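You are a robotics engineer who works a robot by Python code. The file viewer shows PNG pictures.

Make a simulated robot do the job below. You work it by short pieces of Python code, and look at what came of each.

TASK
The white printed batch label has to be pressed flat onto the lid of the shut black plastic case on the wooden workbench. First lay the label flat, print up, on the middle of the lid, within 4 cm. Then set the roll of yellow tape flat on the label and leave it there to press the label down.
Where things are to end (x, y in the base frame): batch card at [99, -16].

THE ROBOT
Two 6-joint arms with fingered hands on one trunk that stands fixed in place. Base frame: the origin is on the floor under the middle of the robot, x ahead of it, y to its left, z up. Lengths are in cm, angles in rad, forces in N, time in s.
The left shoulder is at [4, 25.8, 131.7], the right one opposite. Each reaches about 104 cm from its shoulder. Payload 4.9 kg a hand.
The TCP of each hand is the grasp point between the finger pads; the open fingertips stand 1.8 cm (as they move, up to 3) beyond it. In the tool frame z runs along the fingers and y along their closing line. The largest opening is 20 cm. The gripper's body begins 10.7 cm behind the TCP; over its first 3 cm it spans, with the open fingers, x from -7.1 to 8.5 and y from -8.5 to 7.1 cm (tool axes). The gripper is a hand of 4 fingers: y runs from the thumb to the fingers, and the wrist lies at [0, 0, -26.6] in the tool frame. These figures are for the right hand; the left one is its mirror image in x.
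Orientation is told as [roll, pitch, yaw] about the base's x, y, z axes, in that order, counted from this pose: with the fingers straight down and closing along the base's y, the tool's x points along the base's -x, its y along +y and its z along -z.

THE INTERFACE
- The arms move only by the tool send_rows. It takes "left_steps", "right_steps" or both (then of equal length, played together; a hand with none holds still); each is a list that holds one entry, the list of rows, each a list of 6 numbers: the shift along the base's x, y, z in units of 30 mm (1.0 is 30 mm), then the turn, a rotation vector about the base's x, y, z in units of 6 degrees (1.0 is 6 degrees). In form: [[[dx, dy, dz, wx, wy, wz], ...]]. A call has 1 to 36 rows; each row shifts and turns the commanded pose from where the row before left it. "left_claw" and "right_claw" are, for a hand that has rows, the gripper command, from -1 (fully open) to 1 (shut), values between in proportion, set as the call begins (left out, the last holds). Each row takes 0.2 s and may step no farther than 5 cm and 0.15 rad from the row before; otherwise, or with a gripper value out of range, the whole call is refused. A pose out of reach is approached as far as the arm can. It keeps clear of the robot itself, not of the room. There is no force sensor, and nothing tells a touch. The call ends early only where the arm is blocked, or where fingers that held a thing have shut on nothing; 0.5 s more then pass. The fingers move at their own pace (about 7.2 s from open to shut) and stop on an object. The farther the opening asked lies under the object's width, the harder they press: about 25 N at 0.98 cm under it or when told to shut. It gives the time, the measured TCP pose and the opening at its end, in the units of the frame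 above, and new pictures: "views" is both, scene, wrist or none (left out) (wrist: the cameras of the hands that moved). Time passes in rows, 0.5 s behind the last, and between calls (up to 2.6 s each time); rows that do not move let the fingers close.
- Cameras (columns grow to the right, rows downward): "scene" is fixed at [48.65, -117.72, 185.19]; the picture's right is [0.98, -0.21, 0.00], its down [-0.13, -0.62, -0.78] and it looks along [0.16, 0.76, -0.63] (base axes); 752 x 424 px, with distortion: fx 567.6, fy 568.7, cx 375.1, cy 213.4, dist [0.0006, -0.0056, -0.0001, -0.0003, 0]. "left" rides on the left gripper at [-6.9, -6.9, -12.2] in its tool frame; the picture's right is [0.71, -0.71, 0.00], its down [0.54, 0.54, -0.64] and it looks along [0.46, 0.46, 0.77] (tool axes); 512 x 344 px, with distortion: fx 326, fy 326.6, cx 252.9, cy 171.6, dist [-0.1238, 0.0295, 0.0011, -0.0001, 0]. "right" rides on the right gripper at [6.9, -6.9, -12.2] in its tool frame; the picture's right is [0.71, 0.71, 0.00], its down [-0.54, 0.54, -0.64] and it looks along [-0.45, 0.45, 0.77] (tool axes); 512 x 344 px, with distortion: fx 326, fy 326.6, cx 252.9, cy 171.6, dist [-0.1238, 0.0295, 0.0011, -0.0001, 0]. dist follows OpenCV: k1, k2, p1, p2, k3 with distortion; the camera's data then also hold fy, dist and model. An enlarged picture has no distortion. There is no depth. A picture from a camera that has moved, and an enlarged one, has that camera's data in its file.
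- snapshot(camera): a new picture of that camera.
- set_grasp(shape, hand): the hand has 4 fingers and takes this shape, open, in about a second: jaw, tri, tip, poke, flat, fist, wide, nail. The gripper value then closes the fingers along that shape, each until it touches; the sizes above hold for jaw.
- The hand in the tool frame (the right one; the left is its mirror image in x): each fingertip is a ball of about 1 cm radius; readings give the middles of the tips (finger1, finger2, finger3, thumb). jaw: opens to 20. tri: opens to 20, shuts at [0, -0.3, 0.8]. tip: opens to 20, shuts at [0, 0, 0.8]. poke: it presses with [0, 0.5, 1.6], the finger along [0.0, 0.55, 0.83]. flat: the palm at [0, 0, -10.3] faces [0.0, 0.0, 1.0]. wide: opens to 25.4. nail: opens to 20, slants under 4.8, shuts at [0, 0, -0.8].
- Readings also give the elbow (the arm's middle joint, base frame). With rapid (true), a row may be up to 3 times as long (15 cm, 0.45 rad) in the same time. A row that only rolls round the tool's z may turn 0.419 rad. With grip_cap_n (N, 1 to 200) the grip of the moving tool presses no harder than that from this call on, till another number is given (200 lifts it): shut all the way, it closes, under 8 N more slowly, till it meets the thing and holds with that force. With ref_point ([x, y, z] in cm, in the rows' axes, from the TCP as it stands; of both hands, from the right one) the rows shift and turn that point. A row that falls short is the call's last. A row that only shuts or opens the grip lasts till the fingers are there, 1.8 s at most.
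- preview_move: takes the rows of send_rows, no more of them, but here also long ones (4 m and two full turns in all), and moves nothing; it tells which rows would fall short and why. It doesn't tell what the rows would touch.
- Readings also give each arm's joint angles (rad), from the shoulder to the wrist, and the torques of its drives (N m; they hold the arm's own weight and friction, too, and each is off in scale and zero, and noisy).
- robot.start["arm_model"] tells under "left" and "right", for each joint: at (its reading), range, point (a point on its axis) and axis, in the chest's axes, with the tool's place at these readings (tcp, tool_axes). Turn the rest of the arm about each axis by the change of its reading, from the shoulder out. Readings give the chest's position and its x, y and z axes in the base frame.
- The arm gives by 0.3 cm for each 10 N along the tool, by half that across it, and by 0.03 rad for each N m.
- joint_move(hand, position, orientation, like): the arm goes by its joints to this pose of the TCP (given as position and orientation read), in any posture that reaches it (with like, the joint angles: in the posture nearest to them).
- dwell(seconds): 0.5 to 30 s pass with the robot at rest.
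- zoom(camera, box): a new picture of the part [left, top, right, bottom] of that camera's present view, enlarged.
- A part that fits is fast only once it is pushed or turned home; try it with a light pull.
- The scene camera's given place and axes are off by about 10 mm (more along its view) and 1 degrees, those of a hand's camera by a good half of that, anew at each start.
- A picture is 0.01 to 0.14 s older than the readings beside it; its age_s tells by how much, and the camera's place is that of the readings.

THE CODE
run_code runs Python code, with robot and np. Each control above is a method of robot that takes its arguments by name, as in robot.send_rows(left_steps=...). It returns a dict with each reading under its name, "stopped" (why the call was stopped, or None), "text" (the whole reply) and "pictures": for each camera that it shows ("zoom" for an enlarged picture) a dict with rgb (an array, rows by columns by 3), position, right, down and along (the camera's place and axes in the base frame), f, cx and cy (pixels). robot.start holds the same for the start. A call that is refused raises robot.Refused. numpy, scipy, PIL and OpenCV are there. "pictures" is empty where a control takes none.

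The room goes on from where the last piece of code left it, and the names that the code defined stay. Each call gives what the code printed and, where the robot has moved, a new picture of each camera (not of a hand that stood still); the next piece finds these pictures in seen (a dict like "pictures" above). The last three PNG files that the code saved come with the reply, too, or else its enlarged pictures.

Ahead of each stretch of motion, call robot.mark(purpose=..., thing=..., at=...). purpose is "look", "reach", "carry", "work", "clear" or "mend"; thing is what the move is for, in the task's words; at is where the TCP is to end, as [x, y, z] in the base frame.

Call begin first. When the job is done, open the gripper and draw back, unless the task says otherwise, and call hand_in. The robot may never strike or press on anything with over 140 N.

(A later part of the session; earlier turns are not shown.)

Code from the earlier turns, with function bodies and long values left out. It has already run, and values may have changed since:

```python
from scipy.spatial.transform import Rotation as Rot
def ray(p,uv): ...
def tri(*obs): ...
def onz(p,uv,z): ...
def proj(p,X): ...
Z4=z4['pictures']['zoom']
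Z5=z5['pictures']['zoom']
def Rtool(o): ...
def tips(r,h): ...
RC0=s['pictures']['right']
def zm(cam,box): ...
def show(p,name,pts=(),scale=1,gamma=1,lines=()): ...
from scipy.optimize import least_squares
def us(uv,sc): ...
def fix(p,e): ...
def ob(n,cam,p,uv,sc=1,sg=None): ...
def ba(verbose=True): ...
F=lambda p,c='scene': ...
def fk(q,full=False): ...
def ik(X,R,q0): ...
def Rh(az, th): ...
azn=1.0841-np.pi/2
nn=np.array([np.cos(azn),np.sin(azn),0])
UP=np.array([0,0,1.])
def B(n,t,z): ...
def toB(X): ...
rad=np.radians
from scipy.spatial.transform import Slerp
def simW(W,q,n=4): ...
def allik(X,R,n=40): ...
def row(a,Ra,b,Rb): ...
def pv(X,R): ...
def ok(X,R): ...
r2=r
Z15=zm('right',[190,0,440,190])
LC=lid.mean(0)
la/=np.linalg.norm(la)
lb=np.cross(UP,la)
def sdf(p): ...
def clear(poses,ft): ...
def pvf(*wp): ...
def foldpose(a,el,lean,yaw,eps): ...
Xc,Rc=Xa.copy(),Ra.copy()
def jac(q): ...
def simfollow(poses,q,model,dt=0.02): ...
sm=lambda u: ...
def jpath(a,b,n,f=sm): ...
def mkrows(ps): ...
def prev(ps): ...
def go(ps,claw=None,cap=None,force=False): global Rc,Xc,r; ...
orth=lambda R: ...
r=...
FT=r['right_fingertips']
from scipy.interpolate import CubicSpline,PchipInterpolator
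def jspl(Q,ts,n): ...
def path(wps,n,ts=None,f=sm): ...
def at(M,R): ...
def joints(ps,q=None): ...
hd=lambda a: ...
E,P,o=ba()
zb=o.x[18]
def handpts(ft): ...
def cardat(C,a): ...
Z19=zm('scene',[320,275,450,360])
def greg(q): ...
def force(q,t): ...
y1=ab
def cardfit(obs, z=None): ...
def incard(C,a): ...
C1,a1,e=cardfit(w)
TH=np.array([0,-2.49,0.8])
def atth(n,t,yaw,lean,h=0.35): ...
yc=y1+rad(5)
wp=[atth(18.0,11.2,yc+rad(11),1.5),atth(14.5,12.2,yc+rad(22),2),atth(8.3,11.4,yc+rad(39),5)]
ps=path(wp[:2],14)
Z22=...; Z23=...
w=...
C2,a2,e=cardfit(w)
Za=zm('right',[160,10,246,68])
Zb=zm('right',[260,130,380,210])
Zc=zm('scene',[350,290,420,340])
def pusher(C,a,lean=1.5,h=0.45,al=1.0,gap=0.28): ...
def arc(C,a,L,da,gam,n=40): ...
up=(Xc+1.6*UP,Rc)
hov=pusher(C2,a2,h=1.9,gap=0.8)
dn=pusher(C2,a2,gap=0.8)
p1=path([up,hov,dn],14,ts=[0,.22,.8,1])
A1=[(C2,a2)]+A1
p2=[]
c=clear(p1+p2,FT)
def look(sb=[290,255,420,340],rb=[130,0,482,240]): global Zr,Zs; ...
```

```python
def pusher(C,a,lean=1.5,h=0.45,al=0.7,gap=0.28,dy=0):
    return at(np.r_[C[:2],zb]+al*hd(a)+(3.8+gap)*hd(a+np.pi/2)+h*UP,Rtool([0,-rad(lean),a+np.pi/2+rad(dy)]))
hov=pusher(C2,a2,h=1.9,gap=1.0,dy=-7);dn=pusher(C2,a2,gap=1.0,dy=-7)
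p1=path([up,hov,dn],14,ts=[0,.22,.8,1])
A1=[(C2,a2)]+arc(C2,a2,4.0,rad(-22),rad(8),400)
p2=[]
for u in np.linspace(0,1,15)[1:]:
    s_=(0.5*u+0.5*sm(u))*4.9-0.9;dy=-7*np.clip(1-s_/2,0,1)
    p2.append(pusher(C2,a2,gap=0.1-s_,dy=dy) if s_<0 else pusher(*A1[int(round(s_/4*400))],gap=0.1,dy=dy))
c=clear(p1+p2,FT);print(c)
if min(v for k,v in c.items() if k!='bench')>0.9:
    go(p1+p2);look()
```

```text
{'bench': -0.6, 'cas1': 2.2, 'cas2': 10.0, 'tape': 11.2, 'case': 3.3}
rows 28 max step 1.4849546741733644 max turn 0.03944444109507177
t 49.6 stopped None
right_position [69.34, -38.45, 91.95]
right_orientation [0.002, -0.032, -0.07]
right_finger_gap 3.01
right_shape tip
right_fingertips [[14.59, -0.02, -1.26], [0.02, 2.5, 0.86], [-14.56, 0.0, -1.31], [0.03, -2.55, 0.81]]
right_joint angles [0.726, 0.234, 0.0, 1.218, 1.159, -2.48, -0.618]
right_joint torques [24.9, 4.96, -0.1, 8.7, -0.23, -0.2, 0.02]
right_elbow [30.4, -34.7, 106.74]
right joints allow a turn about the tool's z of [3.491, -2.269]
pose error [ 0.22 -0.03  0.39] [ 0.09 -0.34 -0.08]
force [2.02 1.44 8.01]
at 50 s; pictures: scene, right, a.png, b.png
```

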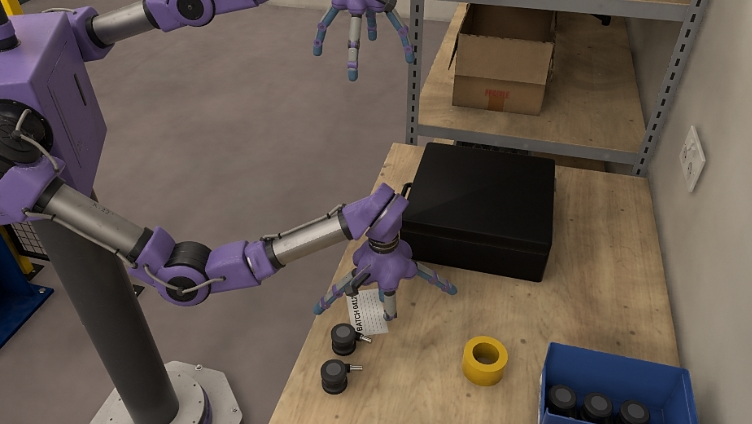

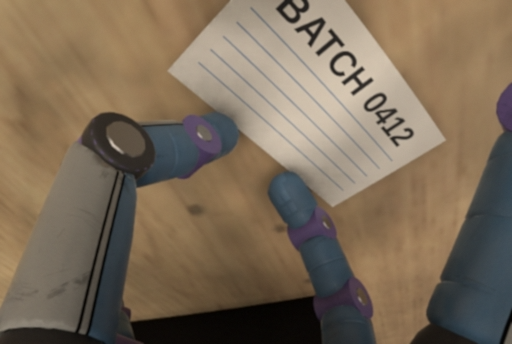

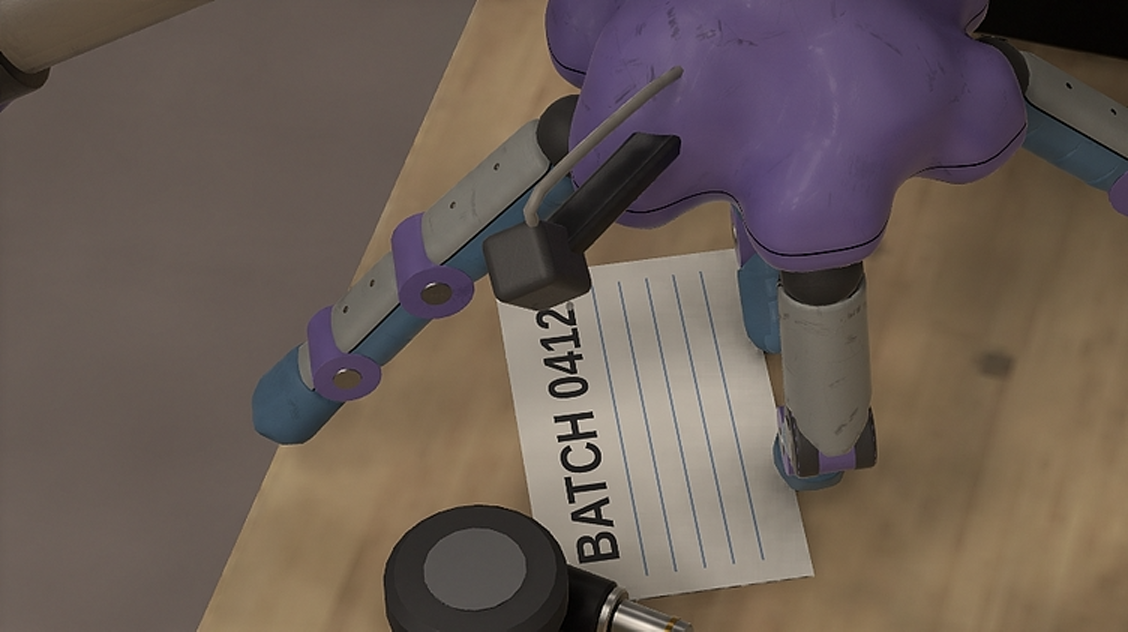

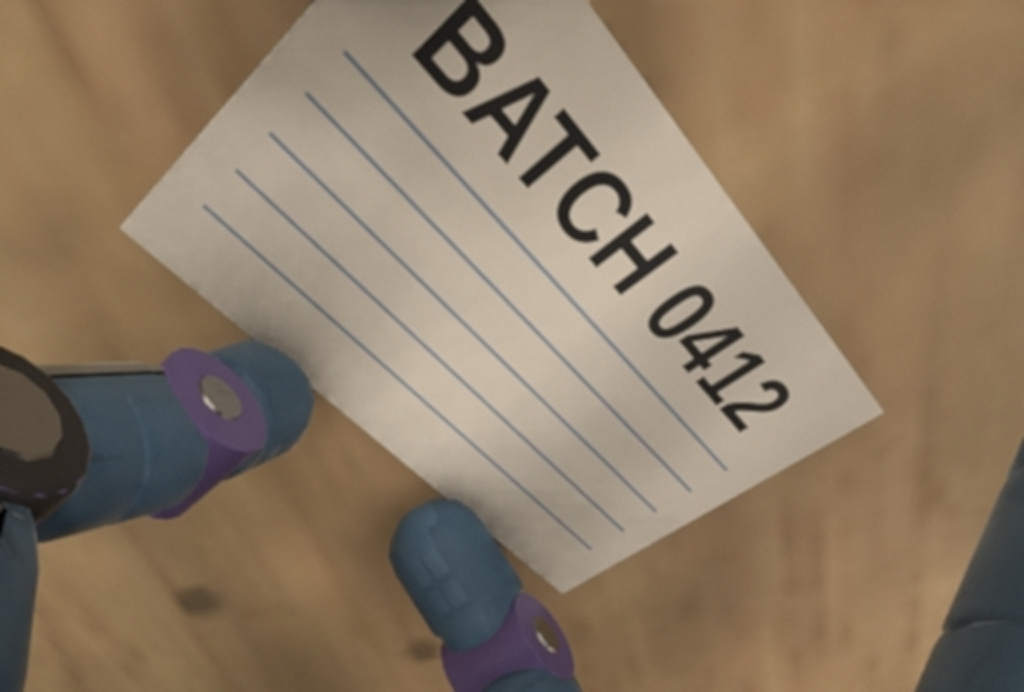

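```python
w=[(i,onz(F(Zr,'right'),us(uv,2),zb)) for i,uv in [(0,(884,411)),(1,(563,593)),(2,(120,227.5))]]+[(i,onz(F(Zs),us(uv,1.5),zb)) for i,uv in [(2,(815,575))]];print(w)
C3,a3,e=cardfit(w);print(e);incard(C3,a3);print('caster',toB(P['cas1']))
# caster radius from the earlier enlarged picture
print([np.linalg.norm(onz(F(Z19),us(uv,1.5),94.8)[:2]-P['cas1'][:2]) for uv in [(162,430),(344,440)]])
X0,Rr0=Xc,Rc
for t_ in (10.5,11.5):
  for az in (-22,-19,-16):
    for th in (0,5):
      o_=[]
      for back in (0,3):
        R=Rh(rad(az),rad(th));X=B(-1.8,t_,zb+0.7)-(0.8+back)*R[:,2];o_.append(ok(X,R)[:2])
      print(t_,az,th,o_)
```

```text
[(0, array([ 61.67, -31.38,  90.31])), (1, array([ 69.28, -31.87,  90.31])), (2, array([ 68.42, -44.58,  90.31])), (2, array([ 68.32, -44.54,  90.31]))]
0.05231100403428002
card [ 65.03 -37.96  90.31] [10.29 11.55 90.31] az -94.0 corners [array([ 4.25, 15.8 ]), array([11.2 , 18.88]), array([16.32,  7.3 ]), array([9.38, 4.23])]
finger2 along -2.32 across 4.34 [13.32 15.43 91.09]
thumb along 2.73 across 4.33 [15.36 10.81 91.13]
caster [ 8.25  1.47 95.13]
[np.float64(2.4528204402169043), np.float64(2.4987453510193305)]
10.5 -22 0 ['OK', 'no']
10.5 -22 5 ['OK', 'no']
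10.5 -19 0 ['OK', 'OK']
10.5 -19 5 ['OK', 'OK']
10.5 -16 0 ['OK', 'OK']
10.5 -16 5 ['OK', 'OK']
11.5 -22 0 ['no', 'no']
11.5 -22 5 ['no', 'no']
11.5 -19 0 ['OK', 'no']
11.5 -19 5 ['OK', 'no']
11.5 -16 0 ['OK', 'OK']
11.5 -16 5 ['OK', 'OK']
at 50 s; pictures: scene
```

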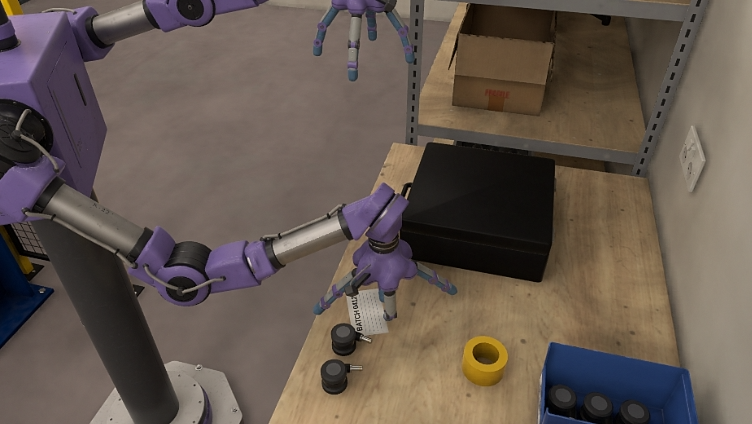

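```python
A=[(C3,a3)]+arc(C3,a3,2.6,rad(-22),0,260);A+=arc(*A[-1],3.6,0,0,360);A+=arc(*A[-1],3.0,rad(4),0,300)
print(toB(A[-1][0]),np.degrees(A[-1][1]))
M=Xc+0.8*Rc[:,2];al0=(M-C3)@hd(a3);g0=(M-C3)@hd(a3+np.pi/2)-3.8;print(al0,g0)
p2=[]
for u in np.linspace(0,1,26)[1:]:
    v=0.45*u+0.55*sm(u);k=int(round(v*(len(A)-1)))
    p2.append(pusher(*A[k],gap=g0,al=al0+0.4*min(1,v*4),lean=1.5+7*np.clip((v-0.3)/0.7,0,1)))
c=clear(p2,FT);print(c);print(joints(p2)[::4])
robot.mark(purpose='work',thing='white printed batch label, pushed over the bench edge to get a grip',at=[float(v) for v in p2[-1][0]])
if min(v for k,v in c.items() if k!='bench')>0.6:
    go(p2);look([260,245,390,330])
```

```text
[ 1.18 10.66 90.31] -112.01228442448526
0.17254226367180797 0.3321772184808802
{'bench': -0.6, 'cas1': -0.4, 'cas2': 6.9, 'tape': 7.4, 'case': 10.2}
[[ 0.71  0.24  1.23  1.17 -2.49 -0.58  0.  ]
 [ 0.68  0.26  1.29  1.22 -2.53 -0.37  0.  ]
 [ 0.62  0.28  1.37  1.3  -2.6  -0.12  0.  ]
 [ 0.55  0.28  1.49  1.32 -2.62 -0.07  0.  ]
 [ 0.48  0.28  1.6   1.33 -2.63 -0.05  0.  ]
 [ 0.43  0.27  1.68  1.32 -2.63 -0.07  0.  ]
 [ 0.39  0.27  1.73  1.31 -2.62 -0.08  0.  ]]
at 50 s; pictures: none, as the robot has not moved
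```

```python
def sdf(p):
    out={}
    b=toB(p);out['bench']=np.linalg.norm(np.maximum([0.1-b[0],b[2]-zb],0))+min(max(0.1-b[0],b[2]-zb),0)
    for n,rr in (('cas1',2.55),('cas2',2.55),('tape',4.2)):
        d=np.array([np.linalg.norm((p-P[n])[:2])-rr,p[2]-P[n][2]]);out[n]=np.linalg.norm(np.maximum(d,0))+min(d.max(),0)
    d=np.array([abs((p-LC)@la)-17,abs((p-LC)@lb)-17,p[2]-zl]);out['case']=np.linalg.norm(np.maximum(d,0))+min(d.max(),0)
    return out
zl=102.3
p2=[]
for u in np.linspace(0,1,26)[1:]:
    v=0.45*u+0.55*sm(u);k=int(round(v*(len(A)-1)))
    p2.append(pusher(*A[k],gap=g0,al=al0-1.35*np.clip((v-0.24)/0.42,0,1),lean=1.5+7*np.clip((v-0.3)/0.7,0,1)))
c=clear([(x+0.4*UP,R) for x,R in p2],FT);print(c)
robot.mark(purpose='work',thing='white printed batch label, pushed over the bench edge to get a grip',at=[float(v) for v in p2[-1][0]])
if min(v for k,v in c.items() if k!='bench')>=0.5:
    go(p2);look([260,245,390,330])
```

```text
{'bench': -0.2, 'cas1': 0.6, 'cas2': 8.3, 'tape': 7.8, 'case': 10.2}
rows 25 max step 0.5042190116039644 max turn 0.06202631649395226
t 55.0 stopped None
right_position [60.79, -34.96, 91.95]
right_orientation [0.0, -0.152, -0.386]
right_finger_gap 2.91
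right_shape tip
right_fingertips [[14.59, -0.02, -1.26], [0.02, 2.5, 0.86], [-14.56, 0.0, -1.31], [0.03, -2.55, 0.81]]
right_joint angles [0.417, 0.223, 0.0, 1.721, 1.276, -2.646, -0.073]
right_joint torques [18.27, 2.34, -0.48, 7.25, 0.73, 0.57, -0.04]
right_elbow [21.23, -34.07, 99.62]
right joints allow a turn about the tool's z of [2.967, -2.793]
pose error [ 0.07 -0.06  0.4 ] [-0.08 -0.19 -0.1 ]
force [ 1.54 -1.97 10.77]
at 55 s; pictures: scene, right, a.png, b.png
```

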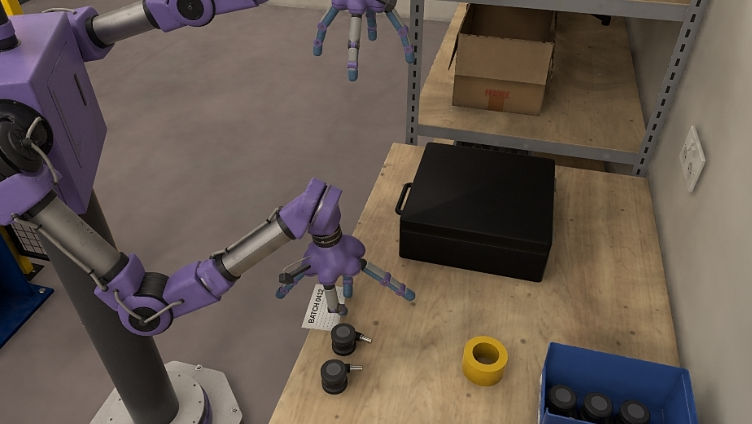

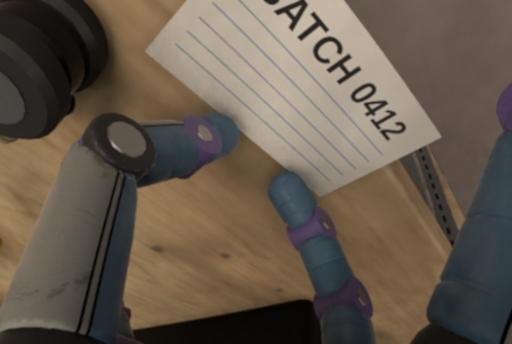

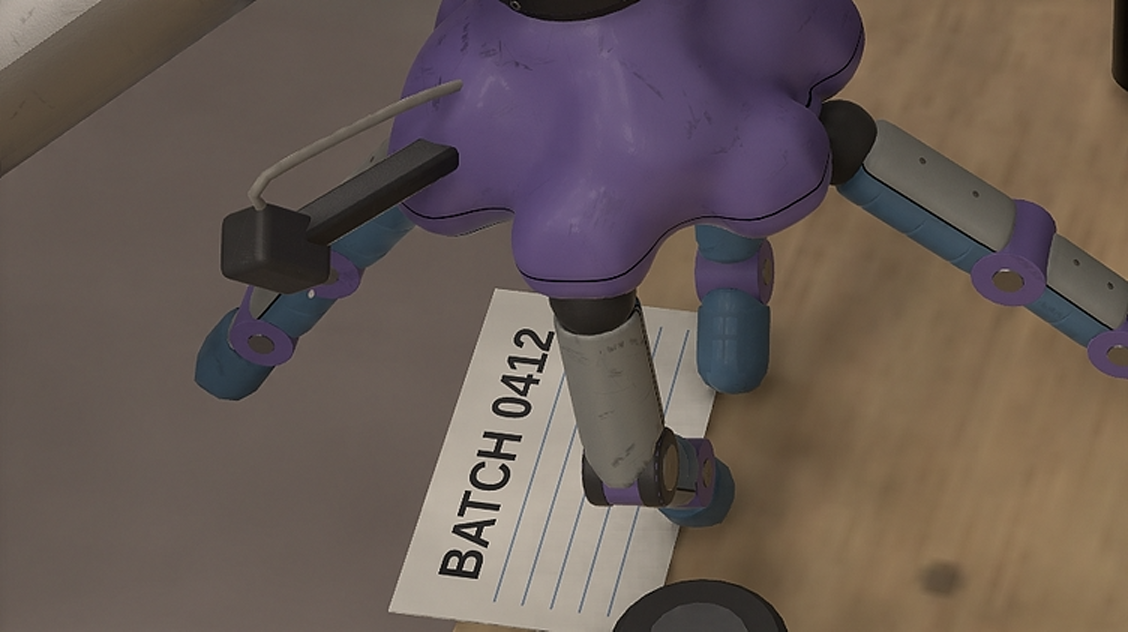

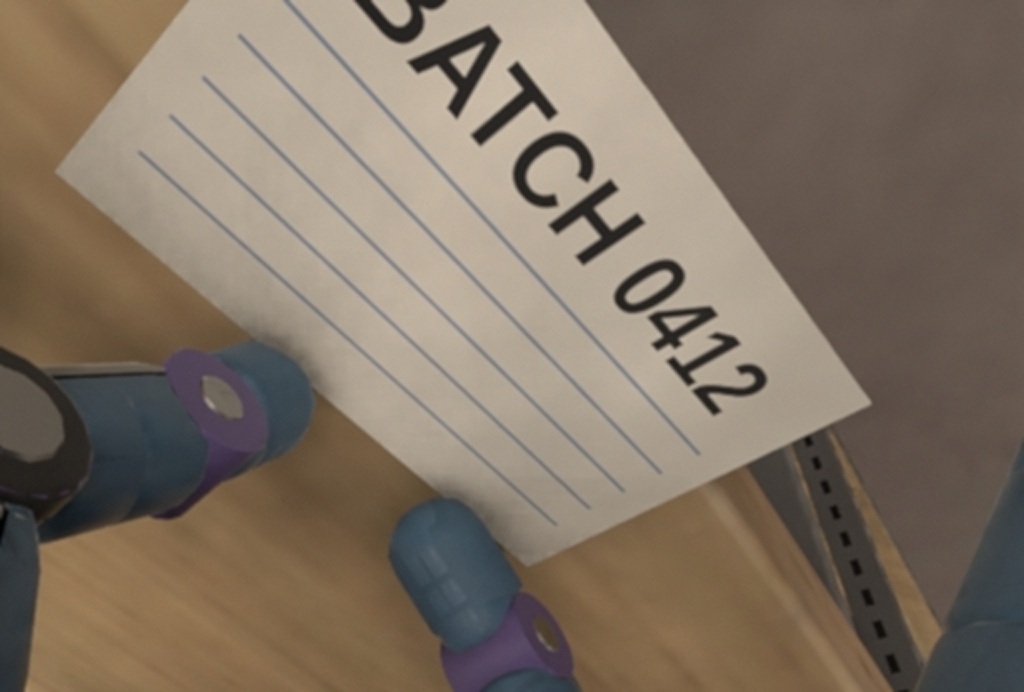

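```python
w=[(i,onz(F(Zr,'right'),us(uv,2),zb)) for i,uv in [(0,(872,404)),(1,(527,566)),(2,(55,172))]]+[(i,onz(F(Zs),us(uv,1.5),zb)) for i,uv in [(0,(495.5,289)),(3,(388,611))]];print(w)
C4,a4,e=cardfit(w);print(e);incard(C4,a4)
print('edge',toB(onz(F(Zs),us((455,622),1.5),zb)),toB(onz(F(Zr,'right'),us((712,485),2),zb)),toB(onz(F(Zr,'right'),us((845,685),2),zb)))
def Rp(az,th,roll=0): R=Rh(rad(az),rad(th));return Rot.from_rotvec(-rad(roll)*R[:,2]).as_matrix()@R   # roll>0 lifts the right side
def cardclear(ps,C,a,ft):
    hp,hr=handpts(ft);m=99
    for x,R in ps:
        for p,r_ in zip(x+hp@R.T,hr):
            d=np.array([abs((p-C)@hd(a))-6.35,abs((p-C)@hd(a+np.pi/2))-3.8,abs(p[2]-C[2])]);m=min(m,np.linalg.norm(np.maximum(d,0))-r_)
    return round(float(m),2)
Mp=C4-2.72*hd(a4+np.pi/2);Mp[2]=zb+0.55;Rg=Rp(-19,4,5);print('pinch',toB(Mp),[toB(at(Mp,Rg)[0]+Rg@np.array(f)) for f in FT])
Rg2=Rp(-16.5,6,5)
sl=Slerp([0,1],Rot.from_matrix([Rc,Rg2]));M=Xc+0.8*Rc[:,2]
wp=[at(M+2.0*UP+0.15*nn,sl(0.04).as_matrix()),at(B(1.5,11.7,zb+5.5),sl(0.3).as_matrix()),at(B(-3.6,10.3,zb+4.6),sl(0.68).as_matrix()),at(B(-4.6,10.4,zb+0.7),Rg2)]
ps=path(wp,34,ts=[0,.08,.3,.62,1],f=lambda u:0.5*u+0.5*sm(u));print(clear(ps[2:],FT),cardclear(ps[3:],C4,a4,FT),prev(ps+[at(Mp,Rg)]))
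Q=joints(ps+[at(Mp,Rg)]);print(Q)
```

```text
[(0, array([ 55.45, -27.2 ,  90.31])), (1, array([ 62.49, -30.12,  90.31])), (2, array([ 57.67, -41.87,  90.31])), (0, array([ 55.44, -27.23,  90.31])), (3, array([ 50.6 , -38.97,  90.31]))]
0.03573531952543263
card [ 56.55 -34.54  90.31] [ 1.2  10.61 90.31] az -112.4 corners [array([-3.2 , 16.55]), array([ 4.37, 17.28]), array([5.59, 4.68]), array([-1.98,  3.95])]
finger2 along -3.72 across 4.18 [ 5.   14.72 91.1 ]
thumb along 1.33 across 4.18 [ 5.49  9.7  91.14]
edge [-0.01  4.02 90.31] [-0.08 17.02 90.31] [ 0.09 25.49 90.31]
pinch [-1.51 10.35 90.86] [array([-1.21, -4.31, 92.29]), array([-1.66, 10.13, 88.39]), array([-5.95, 24.31, 89.7 ]), array([-1.36, 10.57, 93.33])]
rows 35 max step 3.085446400660129 max turn 0.09442424810274298
{'bench': 0.9, 'cas1': 2.4, 'cas2': 9.5, 'tape': 15.4, 'case': 9.1} 1.33 right hand would fall short: row 13, 14, 15, 16, 17, 18, 19, 20, 21, 22, 23, 24, 25, 26, 27, 28, 29, 30, 31 (row 13: the arm would meet the robot's body; short by 0.7 cm and 0.087 rad; another posture of the arm reaches the last pose)
[[ 0.42  0.22  1.72  1.27 -2.66 -0.08  0.  ]
 [ 0.42  0.21  1.73  1.27 -2.68 -0.08  0.  ]
 [ 0.42  0.2   1.74  1.26 -2.69 -0.09  0.  ]
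 [ 0.42  0.19  1.76  1.24 -2.71 -0.11  0.  ]
 [ 0.42  0.17  1.78  1.2  -2.71 -0.14  0.  ]
 [ 0.41  0.15  1.81  1.14 -2.71 -0.2   0.  ]
 [ 0.38  0.12  1.85  1.04 -2.69 -0.29  0.  ]
 [ 0.36  0.07  1.9   0.9  -2.64 -0.42  0.  ]
 [ 0.32  0.02  1.95  0.73 -2.56 -0.59  0.  ]
 [ 0.27 -0.04  2.    0.54 -2.45 -0.78  0.  ]
 [ 0.22 -0.1   2.05  0.35 -2.32 -0.97  0.  ]
 [ 0.17 -0.17  2.09  0.17 -2.18 -1.16  0.  ]
 [ 0.1  -0.23  2.13  0.01 -2.02 -1.33  0.  ]
 [ 0.03 -0.3   2.17 -0.15 -1.85 -1.51  0.  ]
 [-0.04 -0.37  2.21 -0.29 -1.67 -1.67  0.  ]
 [-0.12 -0.4   2.24 -0.36 -1.51 -1.81  0.44]
 [-0.19 -0.4   2.26 -0.39 -1.38 -1.91  1.05]
 [-0.25 -0.4   2.28 -0.42 -1.24 -2.01  1.43]
 [-0.32 -0.4   2.29 -0.45 -1.11 -2.09  1.59]
 [-0.37 -0.4   2.3  -0.49 -0.98 -2.17  1.54]
 [-0.41 -0.4   2.29 -0.53 -0.87 -2.22  1.33]
 [-0.45 -0.4   2.29 -0.57 -0.77 -2.27  1.01]
 [-0.49 -0.4   2.28 -0.62 -0.67 -2.31  0.61]
 [-0.51 -0.4   2.27 -0.67 -0.59 -2.34  0.15]
 [-0.53 -0.37  2.25 -0.71 -0.53 -2.33  0.  ]
 [-0.55 -0.32  2.24 -0.76 -0.48 -2.3   0.  ]
 [-0.56 -0.28  2.22 -0.82 -0.44 -2.26  0.  ]
 [-0.57 -0.24  2.21 -0.88 -0.4  -2.2   0.  ]
 [-0.58 -0.2   2.19 -0.95 -0.37 -2.14  0.  ]
 [-0.59 -0.17  2.18 -1.03 -0.35 -2.07  0.  ]
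 [-0.59 -0.14  2.16 -1.11 -0.33 -2.    0.  ]
 [-0.6  -0.12  2.15 -1.19 -0.31 -1.93  0.  ]
 [-0.6  -0.1   2.13 -1.27 -0.3  -1.86  0.  ]
 [-0.6  -0.08  2.12 -1.33 -0.29 -1.79  0.  ]
 [-0.51 -0.05  2.05 -1.42 -0.36 -1.66  0.  ]]
at 55 s; pictures: scene
```

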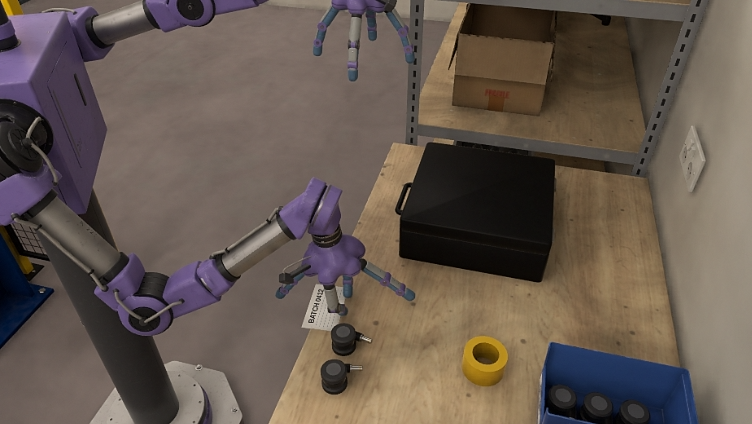

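```python
def ppath(keys,ts,n,f=lambda u:0.4*u+0.6*sm(u)):
    # keys: (M, az, th, roll) with M the middle between the tips
    V=np.array([np.r_[k[0],k[1:]] for k in keys]);g=PchipInterpolator(np.array(ts,float)/ts[-1],V)
    return [at(v[:3],Rp(*v[3:])) for v in (g(f(u)) for u in np.linspace(0,1,n+1)[1:])]
def key():
    z=Rc[:,2];az=np.degrees(np.arctan2(z[1],z[0]));th=np.degrees(np.arcsin(-z[2]));w_=Rot.from_matrix(Rc@Rp(az,th).T).as_rotvec()
    return (Xc+0.8*z,az,th,-np.degrees(w_@z))
k0=key();print(k0)
keys=[k0,(M+2.0*UP+0.15*nn,-21,79,-88),(B(2.5,11.5,zb+5.2),-13,65,-52),(B(-3.2,10.4,zb+4.6),-11,33,-10),(B(-4.6,10.4,zb+0.6),-16.5,5,6)]
ps=ppath(keys,[0,.07,.3,.66,1],32)
Rg=Rp(-19.5,4,6)
print(clear(ps[2:],FT),cardclear(ps[2:],C4,a4,FT),prev(ps+[at(Mp,Rg)]))
Q=joints(ps+[at(Mp,Rg)]);print(Q[::2]);print(np.abs(np.diff(Q,axis=0)).max(0));print(clear([at(Mp,Rg)],FT))
```

```text
(array([ 60.83, -34.95,  90.76]), np.float64(-22.01228442448525), np.float64(81.50000000000004), np.float64(-90.00000000000001))
rows 33 max step 3.081220572558191 max turn 0.14661306605043015
{'bench': 1.1, 'cas1': 2.3, 'cas2': 7.8, 'tape': 15.3, 'case': 7.5} 1.1 every row is in reach
[[ 0.41  0.22  1.73  1.27 -2.65 -0.08  0.  ]
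 [ 0.41  0.23  1.75  1.29 -2.66 -0.09  0.  ]
 [ 0.4   0.23  1.8   1.27 -2.64 -0.18  0.  ]
 [ 0.36  0.24  1.88  1.23 -2.59 -0.39  0.  ]
 [ 0.29  0.26  1.98  1.17 -2.5  -0.71  0.  ]
 [ 0.21  0.29  2.08  1.07 -2.35 -1.04  0.  ]
 [ 0.09  0.31  2.19  0.92 -2.15 -1.33  0.  ]
 [-0.05  0.32  2.29  0.74 -1.92 -1.62  0.  ]
 [-0.21  0.32  2.36  0.53 -1.64 -1.89  0.  ]
 [-0.35  0.28  2.4   0.31 -1.37 -2.12  0.  ]
 [-0.45  0.21  2.4   0.12 -1.1  -2.29  0.  ]
 [-0.53  0.13  2.36 -0.08 -0.85 -2.42  0.  ]
 [-0.57  0.05  2.31 -0.29 -0.63 -2.48  0.  ]
 [-0.6  -0.01  2.25 -0.55 -0.45 -2.41  0.  ]
 [-0.6  -0.05  2.18 -0.9  -0.33 -2.18  0.  ]
 [-0.6  -0.07  2.13 -1.3  -0.29 -1.84  0.  ]
 [-0.51 -0.06  2.04 -1.43 -0.36 -1.68  0.  ]]
[0.09 0.04 0.06 0.2  0.14 0.17 0.  ]
{'bench': 0.8, 'cas1': 7.6, 'cas2': 7.3, 'tape': 33.2, 'case': 18.8}
at 55 s; pictures: scene
```

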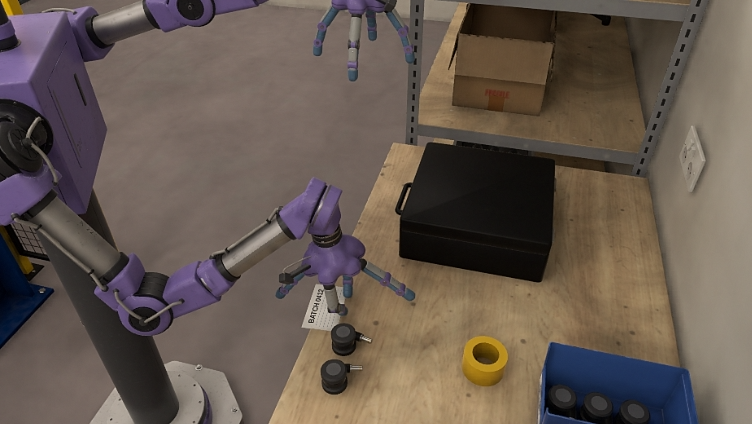

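```python
keys[1]=(M+2.0*UP+0.3*nn,-21.5,79.5,-89)
ps=ppath(keys,[0,.07,.32,.67,1],34);print(clear(ps[2:],FT),cardclear(ps[2:],C4,a4,FT))
robot.mark(purpose='reach',thing='white printed batch label',at=[float(v) for v in at(Mp,Rg)[0]])
go(ps)
print('force',force(r['right_joint angles'],r['right_joint torques'])[0])
Zs=zm('scene',[240,270,370,355]);Zr=zm('right',[130,30,482,270])
pts=list(cardat(C4,a4))+list(tips(r,'right'))
show(F(Zs),'a.png',pts,1.5);show(F(Zr,'right'),'b.png',pts,2,lines=[[B(0,t_,zb) for t_ in (3,10,20,30)]])
```

```text
{'bench': 1.0, 'cas1': 2.2, 'cas2': 7.8, 'tape': 15.0, 'case': 7.5} 1.05
rows 34 max step 0.8076511432857361 max turn 0.1384698338714736
t 62.2 stopped None
right_position [50.59, -31.89, 91.0]
right_orientation [-1.483, 0.108, 1.295]
right_finger_gap 2.88
right_shape tip
right_fingertips [[14.59, -0.02, -1.26], [0.08, 2.47, 0.92], [-14.56, 0.0, -1.31], [0.0, -2.5, 0.85]]
right_joint angles [-0.602, -0.072, 0.0, 2.107, -1.468, -0.288, -1.677]
right_joint torques [3.28, -1.37, -0.55, 14.54, -0.22, 0.42, -0.12]
right_elbow [-14.18, -23.31, 99.04]
right joints allow a turn about the tool's z of [4.712, -1.396]
pose error [ 0.03 -0.1   0.02] [-0.2   0.06  0.17]
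force [ 1.35 -0.66  0.64]
at 62 s; pictures: scene, right, a.png, b.png
```

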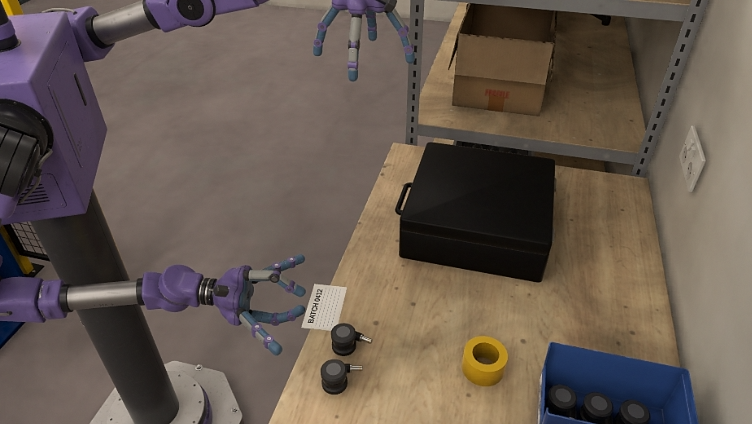

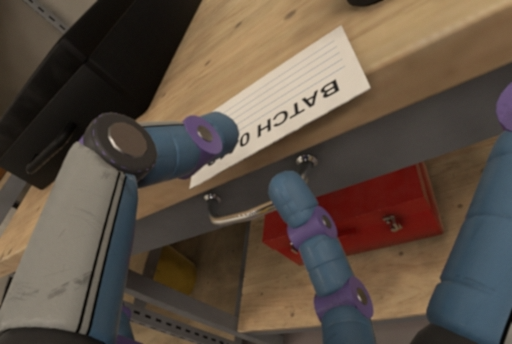

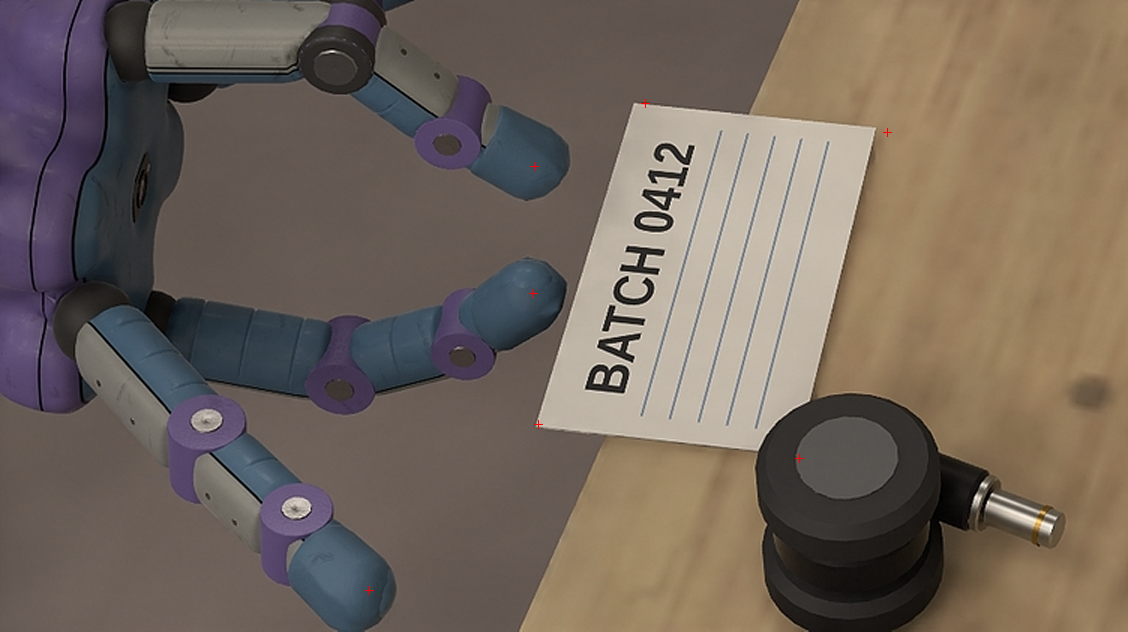

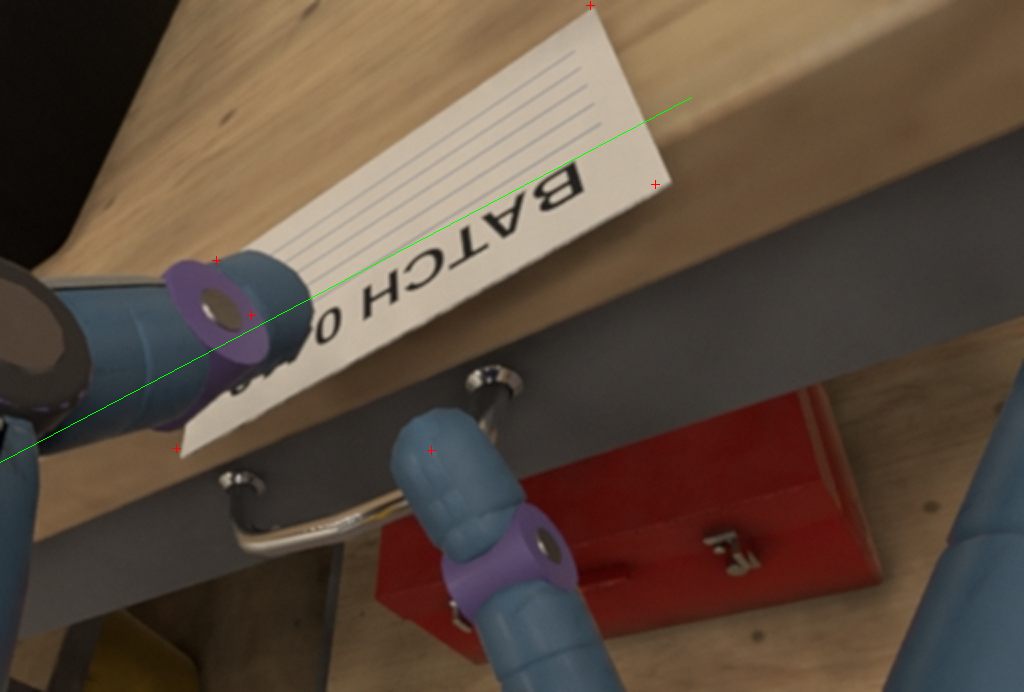

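```python
w=[(i,onz(F(Zs),us(uv,1.5),zb)) for i,uv in [(0,(633.5,103)),(1,(876,127.5)),(3,(535.5,428))]]
C4,a4,e=cardfit(w);print(e);incard(C4,a4)
Mp=C4-2.55*hd(a4+np.pi/2);Mp[2]=zb+0.6;print(toB(Mp))
ps=ppath([key(),(Mp,-19.5,4,5.5)],[0,1],7);print(clear(ps,FT),cardclear(ps,C4,a4,FT))
if go(ps):
    go([(Xc,Rc)]*2,claw=1,cap=10)
    print(r['text'][-300:])
look([240,270,370,355],[130,0,482,240])
```

```text
0.052291664238190094
card [ 56.39 -34.44  90.31] [ 1.01 10.62 90.31] az -110.9 corners [array([-3.54, 16.44]), array([ 4.01, 17.37]), array([5.55, 4.8 ]), array([-1.99,  3.87])]
finger2 along -0.03 across -5.6 [-4.55  9.97 88.48]
thumb along -0.67 across -5.29 [-4.32 10.64 93.4 ]
[-1.52 10.31 90.91]
{'bench': 0.8, 'cas1': 7.7, 'cas2': 7.3, 'tape': 33.2, 'case': 18.8} 0.86
rows 7 max step 0.5675296838918346 max turn 0.010446344218600977
t 63.9 stopped None
right_position [53.26, -33.36, 90.99]
right_orientation [-1.497, 0.099, 1.242]
right_finger_gap 2.88
right_shape tip
right_fingertips [[14.59, -0.02, -1.26], [0.08, 2.47, 0.92], [-14.56, 0.0, -1.31], [0.0, -2.5, 0.85]]
right_joint angles [-0.511, -0.054, 0.0, 2.049, -1.391, -0.361, -1.698]
right_joint torques [5.61, -1.33, 0.27, 14.1, -0.39, 0.51, -0.02]
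right_elbow [-11.49, -23.72, 97.64]
right joints allow a turn about the tool's z of [4.712, -1.396]
pose error [ 0.01 -0.09  0.02] [-0.11  0.26  0.26]
rows 2 max step 0.0 max turn 0.0
t 65.7 stopped None
right_position [53.26, -33.37, 91.01]
right_orientation [-1.497, 0.099, 1.242]
right_finger_gap 0.0
right_shape tip
right_fingertips [[13.64, 0.01, -0.62], [-0.02, 0.91, 0.85], [-13.61, -0.01, -0.62], [0.0, -0.85, 0.76]]
right_joint angles [-0.511, -0.056, 0.0, 2.049, -1.389, -0.361, -1.698]
right_joint torques [5.18, -0.68, -0.16, 14.21, -0.45, 0.56, 0.04]
right_elbow [-11.49, -23.72, 97.64]
right joints allow a turn about the tool's z of [4.712, -1.396]
pose error [ 0.01 -0.1   0.04] [-0.11  0.26  0.26]
.049, -1.389, -0.361, -1.698]
right_joint torques: [5.18, -0.68, -0.16, 14.21, -0.45, 0.56, 0.04]
right_elbow: [-11.49, -23.72, 97.64]
right joints allow a turn about the tool's z of: [4.712, -1.396]
chest position: [0.05, 0.12, 131.64]
chest axes: [[1.0, 0.0, 0.0], [0.0, 1.0, 0.0], [0.0, 0.0, 1.0]]
force [ 1.28 -1.1   0.62]
at 66 s; pictures: scene, right, a.png, b.png
```

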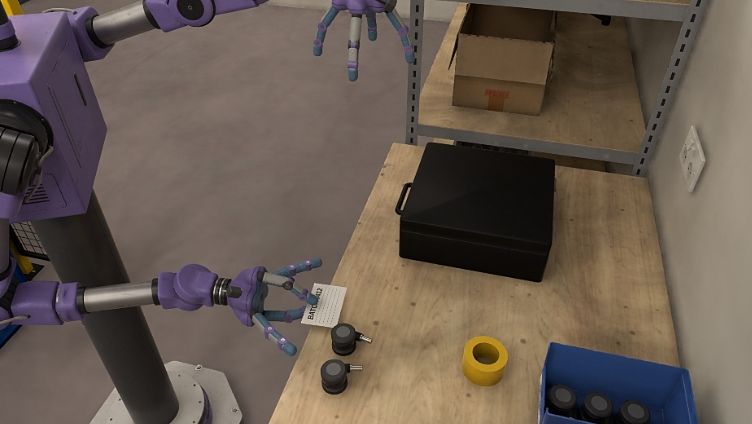

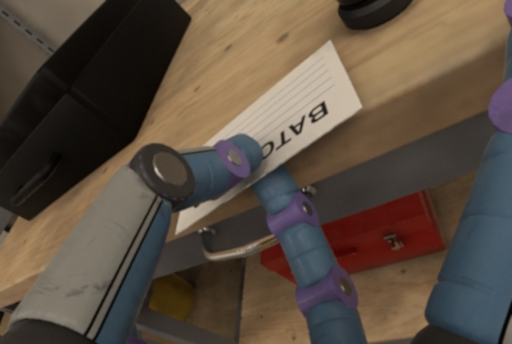

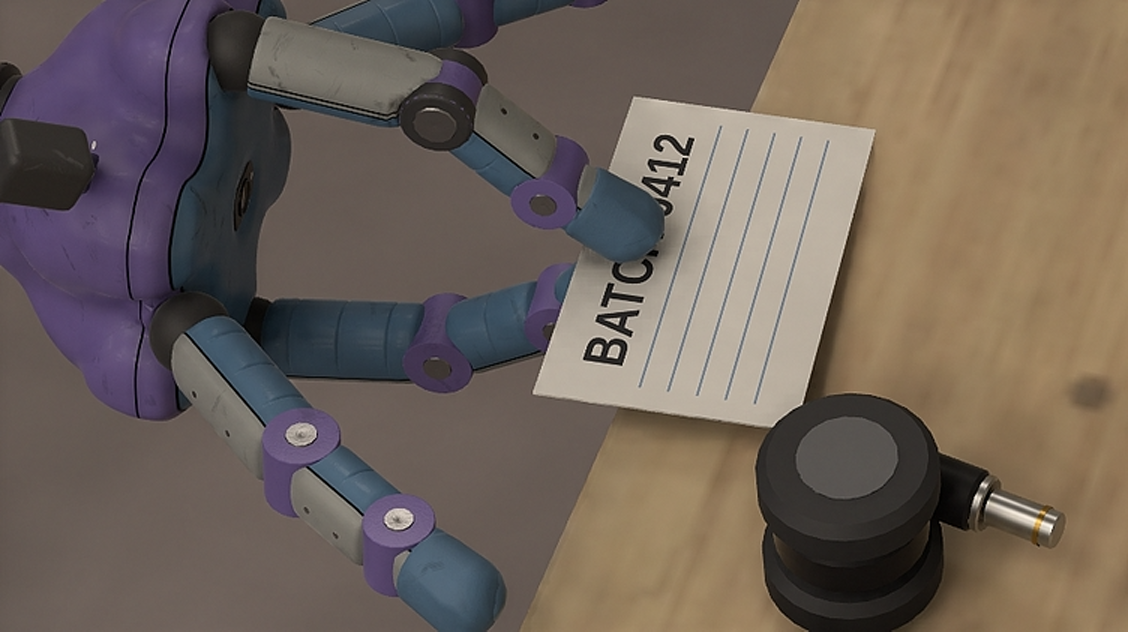

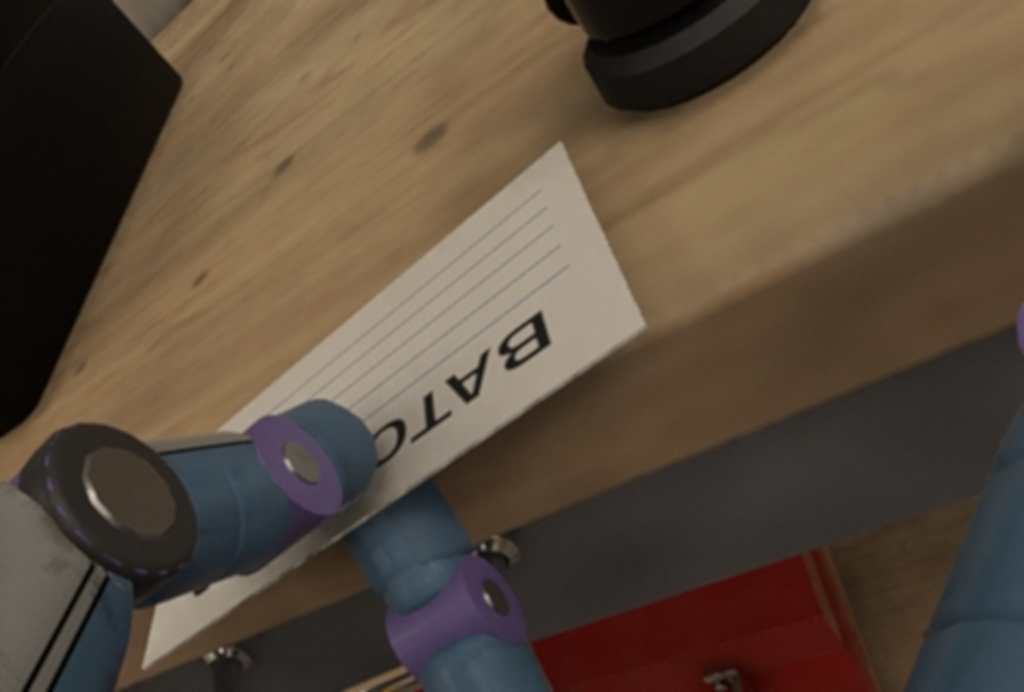

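```python
FTc=r['right_fingertips']
LOC=np.array([[-6.33,-3.8,0],[-6.33,3.8,0],[6.33,3.8,0],[6.33,-3.8,0]])
def card6(obs,C,R):
    def f(v):
        K=v[:3]+LOC@(Rot.from_rotvec(v[3:]).as_matrix()@R).T;out=[]
        for i,p,uv in obs: o_,d_=ray(p,uv);w_=K[i]-o_;out+=list(w_-d_*(w_@d_))
        return np.array(out)
    o_=least_squares(f,np.r_[C,0,0,0]);return o_.x[:3],Rot.from_rotvec(o_.x[3:]).as_matrix()@R,np.abs(o_.fun).max()
obs=[(i,F(Zs),us(uv,1.5)) for i,uv in [(0,(633.5,96)),(1,(875.5,129.5)),(3,(531.5,393.5))]]+[(i,F(Zr,'right'),us(uv,2)) for i,uv in [(0,(141,670)),(2,(562,141)),(3,(647,326))]]
Cw,Rw,e=card6(obs,C4,Rot.from_euler('z',a4).as_matrix());Xt=np.array(r['right_position']);Rt=Rtool(r['right_orientation'])
print(e,Cw+LOC@Rw.T);KH=(Cw+LOC@Rw.T-Xt)@Rt;print('in hand',KH)
# rounded box fit of the case from silhouette lines
sil=[(F(Z4),1.5,[(380,48.5),(845,111)]),(F(Z4),1.5,[(265,504),(790,600)]),(F(Z4),1.5,[(345,72),(300,203)]),(F(Z4),1.5,[(860,135),(853,370)]),
 (F(Z5,'right'),2,[(100,384),(425,208)]),(F(Z5,'right'),2,[(75,563),(280,658)]),(F(Z5,'right'),2,[(420,683),(665,606)]),(F(Z5,'right'),2,[(465,212),(575,307)]),
 (F(Z15,'right'),2,[(100,674),(610,648.5)]),(F(r2['pictures'].get('right',RC0),'right'),1,[])]
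def casefit(sil):
    def f(v):
        cx,cy,an,hx,hy,zt,rb=v;K=np.array([[cx,cy,0]+sx*(hx-rb)*hd(an)+sy*(hy-rb)*hd(an+np.pi/2)+z*UP for sx in(-1,1) for sy in(-1,1) for z in (zb+rb,zt-rb)]);out=[(rb-0.8)/3,(hx-hy)/20]
        for p,sc,uv in sil:
            if not uv: continue
            o_,d1=ray(p,us(uv[0],sc));d2=ray(p,us(uv[1],sc))[1];n_=np.cross(d1,d2);n_/=np.linalg.norm(n_)
            if (K.mean(0)-o_)@n_>0: n_=-n_
            out+=list(np.sort((K-o_)@n_)[-2:]+rb)
        return np.array(out)
    o_=least_squares(f,[99,-16,azn,17,17,102.3,0.8]);return o_.x,o_.fun
print(casefit(sil))
Zk=zm('right',[0,0,330,225]);show(F(Zk,'right'),'c.png',[],2,0.55)
```

```text
0.11147310871757288 [[ 55.08 -27.15  90.52]
 [ 62.15 -29.92  90.21]
 [ 57.58 -41.68  91.2 ]
 [ 50.51 -38.91  91.51]]
in hand [[-6.49 -0.13 -0.3 ]
 [-6.19 -0.35  7.29]
 [ 6.46 -0.05  6.79]
 [ 6.15  0.17 -0.8 ]]
(array([ 98.82, -16.31,  -0.49,  16.94,  16.99, 102.7 ,   0.92]), array([ 0.04, -0.  , -0.16, -0.05, -0.09, -0.03, -0.17,  0.11, -0.05,
        0.08, -0.03,  0.06, -0.19,  0.11,  0.11,  0.16, -0.19,  0.25,
        0.04,  0.06]))
at 66 s; pictures: c.png
```

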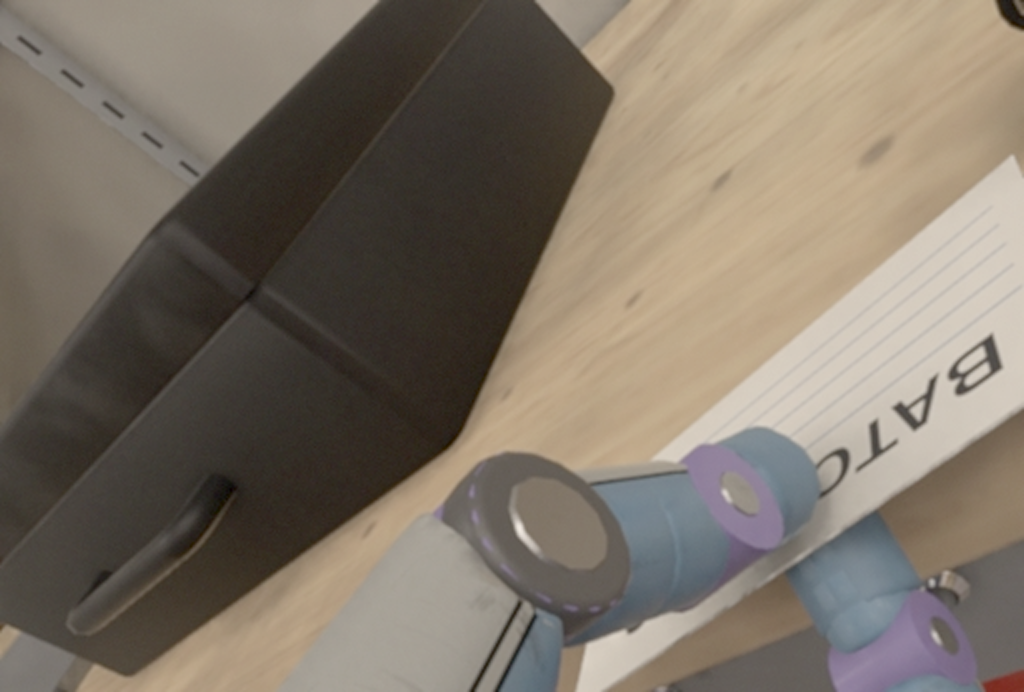

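```python
sil+=[(F(Zk,'right'),2,uv) for uv in ([(175,208),(372,9)],[(143,241),(5,431)],[(474,402),(607,105)],[(142,667),(438,456)])]
v,rs=casefit(sil);print(v,rs)
LC=np.array([v[0],v[1],v[5]]);zl=v[5]
azL=5.8;hL=hd(rad(azL));CT=np.array([98.1,-16.25,zl])   # where the label's middle is to lie
FE=CT+3.8*hL   # its far edge
th=46;Mh=FE-6.25*Rp(azL,th)[:,2]+1.8*UP
keys=[key(),(B(-0.3,10.2,zb+5),-15,7,3),(np.array([65,-31.5,109.]),-7,20,0),(np.array([84,-21,112.5]),2,36,0),(Mh,azL,th,0)]
ps=ppath(keys,[0,.14,.43,.73,1],32);print(Mh,clear(ps[1:],FTc),prev(ps));Q=joints(ps);print(Q[::2],np.abs(np.diff(Q,axis=0)).max(0))
cm={}
for x,R in ps[1:]:
    for p in x+KH@R.T:
        for k_,v_ in sdf(p).items(): cm[k_]=min(cm.get(k_,99),round(float(v_),1))
print(cm)
```

```text
[ 98.96 -16.13  -0.49  16.92  16.96 102.42   0.51] [-0.1  -0.   -0.14 -0.02 -0.1  -0.04 -0.22  0.07 -0.01  0.13 -0.04  0.06
 -0.27  0.03  0.07  0.12 -0.1   0.36  0.06  0.08 -0.07  0.04 -0.04  0.27
 -0.11  0.13 -0.22 -0.04]
rows 32 max step 3.327469702028646 max turn 0.04658295988321683
[ 97.56 -16.3  108.72] {'bench': 0.6, 'cas1': 4.6, 'cas2': 5.1, 'tape': 23.0, 'case': 4.5} every row is in reach
[[-0.51 -0.05  2.06 -1.36 -0.36 -1.72  0.  ]
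 [-0.52 -0.01  2.1  -1.18 -0.37 -1.85  0.  ]
 [-0.51  0.04  2.15 -0.93 -0.4  -2.03  0.  ]
 [-0.49  0.1   2.21 -0.64 -0.48 -2.21  0.  ]
 [-0.43  0.16  2.28 -0.33 -0.64 -2.38  0.  ]
 [-0.3   0.21  2.33 -0.04 -0.89 -2.47  0.  ]
 [-0.11  0.21  2.33  0.2  -1.15 -2.51  0.  ]
 [ 0.07  0.16  2.25  0.35 -1.34 -2.56  0.  ]
 [ 0.26  0.05  2.11  0.41 -1.5  -2.64  0.  ]
 [ 0.45 -0.05  1.92  0.42 -1.59 -2.68  0.  ]
 [ 0.62 -0.1   1.7   0.41 -1.61 -2.69  0.  ]
 [ 0.75 -0.11  1.5   0.4  -1.6  -2.7   0.  ]
 [ 0.86 -0.11  1.3   0.39 -1.55 -2.71  0.  ]
 [ 0.97 -0.11  1.1   0.38 -1.48 -2.74  0.  ]
 [ 1.06 -0.11  0.91  0.35 -1.4  -2.76  0.  ]
 [ 1.15 -0.11  0.74  0.33 -1.31 -2.79  0.  ]] [0.1  0.06 0.11 0.16 0.13 0.09 0.  ]
{'bench': 0.8, 'cas1': 1.4, 'cas2': 10.1, 'tape': 22.8, 'case': 1.9}
at 66 s; pictures: scene
```

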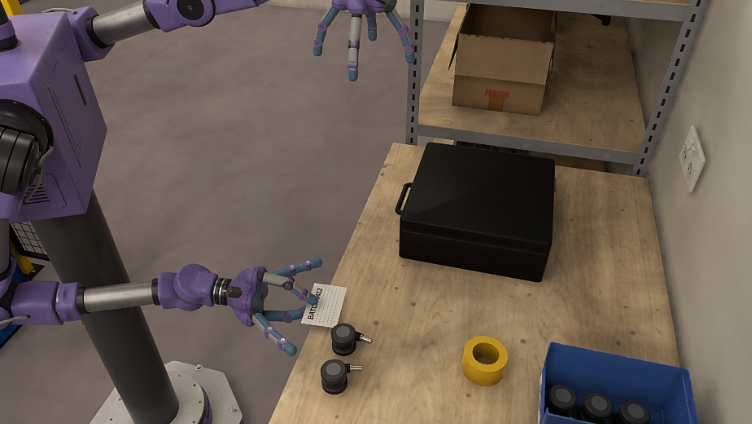

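```python
keys[1]=(B(-1.1,10.2,zb+5.5),-14,6,3)
ps=ppath(keys,[0,.15,.44,.73,1],32);print(clear(ps[1:],FTc))
robot.mark(purpose='carry',thing='white printed batch label',at=[float(v) for v in ps[-1][0]-1.8*UP])
go(ps)
look([420,140,550,225],[130,0,482,240])
pts=list(np.array(r['right_position'])+KH@Rtool(r['right_orientation']).T)+[LC]
show(F(Zs),'a.png',pts,1.5,0.7);show(F(Zr,'right'),'b.png',pts,2,0.7)
```

```text
{'bench': 0.7, 'cas1': 5.4, 'cas2': 5.8, 'tape': 22.9, 'case': 4.5}
rows 32 max step 3.4535844593667218 max turn 0.048440860608850896
t 72.5 stopped None
right_position [97.03, -16.31, 109.24]
right_orientation [-0.774, -0.001, 1.669]
right_finger_gap 0.0
right_shape tip
right_fingertips [[11.63, 0.02, 0.58], [-0.02, 0.91, 0.85], [-11.52, -0.04, 0.69], [0.0, -0.85, 0.76]]
right_joint angles [1.175, -0.106, 0.0, 0.674, 0.319, -1.269, -2.801]
right_joint torques [38.73, -1.76, 0.05, 13.64, 0.12, 1.39, -0.07]
right_elbow [39.78, -21.64, 120.42]
right joints allow a turn about the tool's z of [5.76, -0.175]
pose error [ 0.02  0.05 -0.06] [ 0.09 -0.34 -0.17]
force [0.4  0.24 0.05]
at 73 s; pictures: scene, right, a.png, b.png
```

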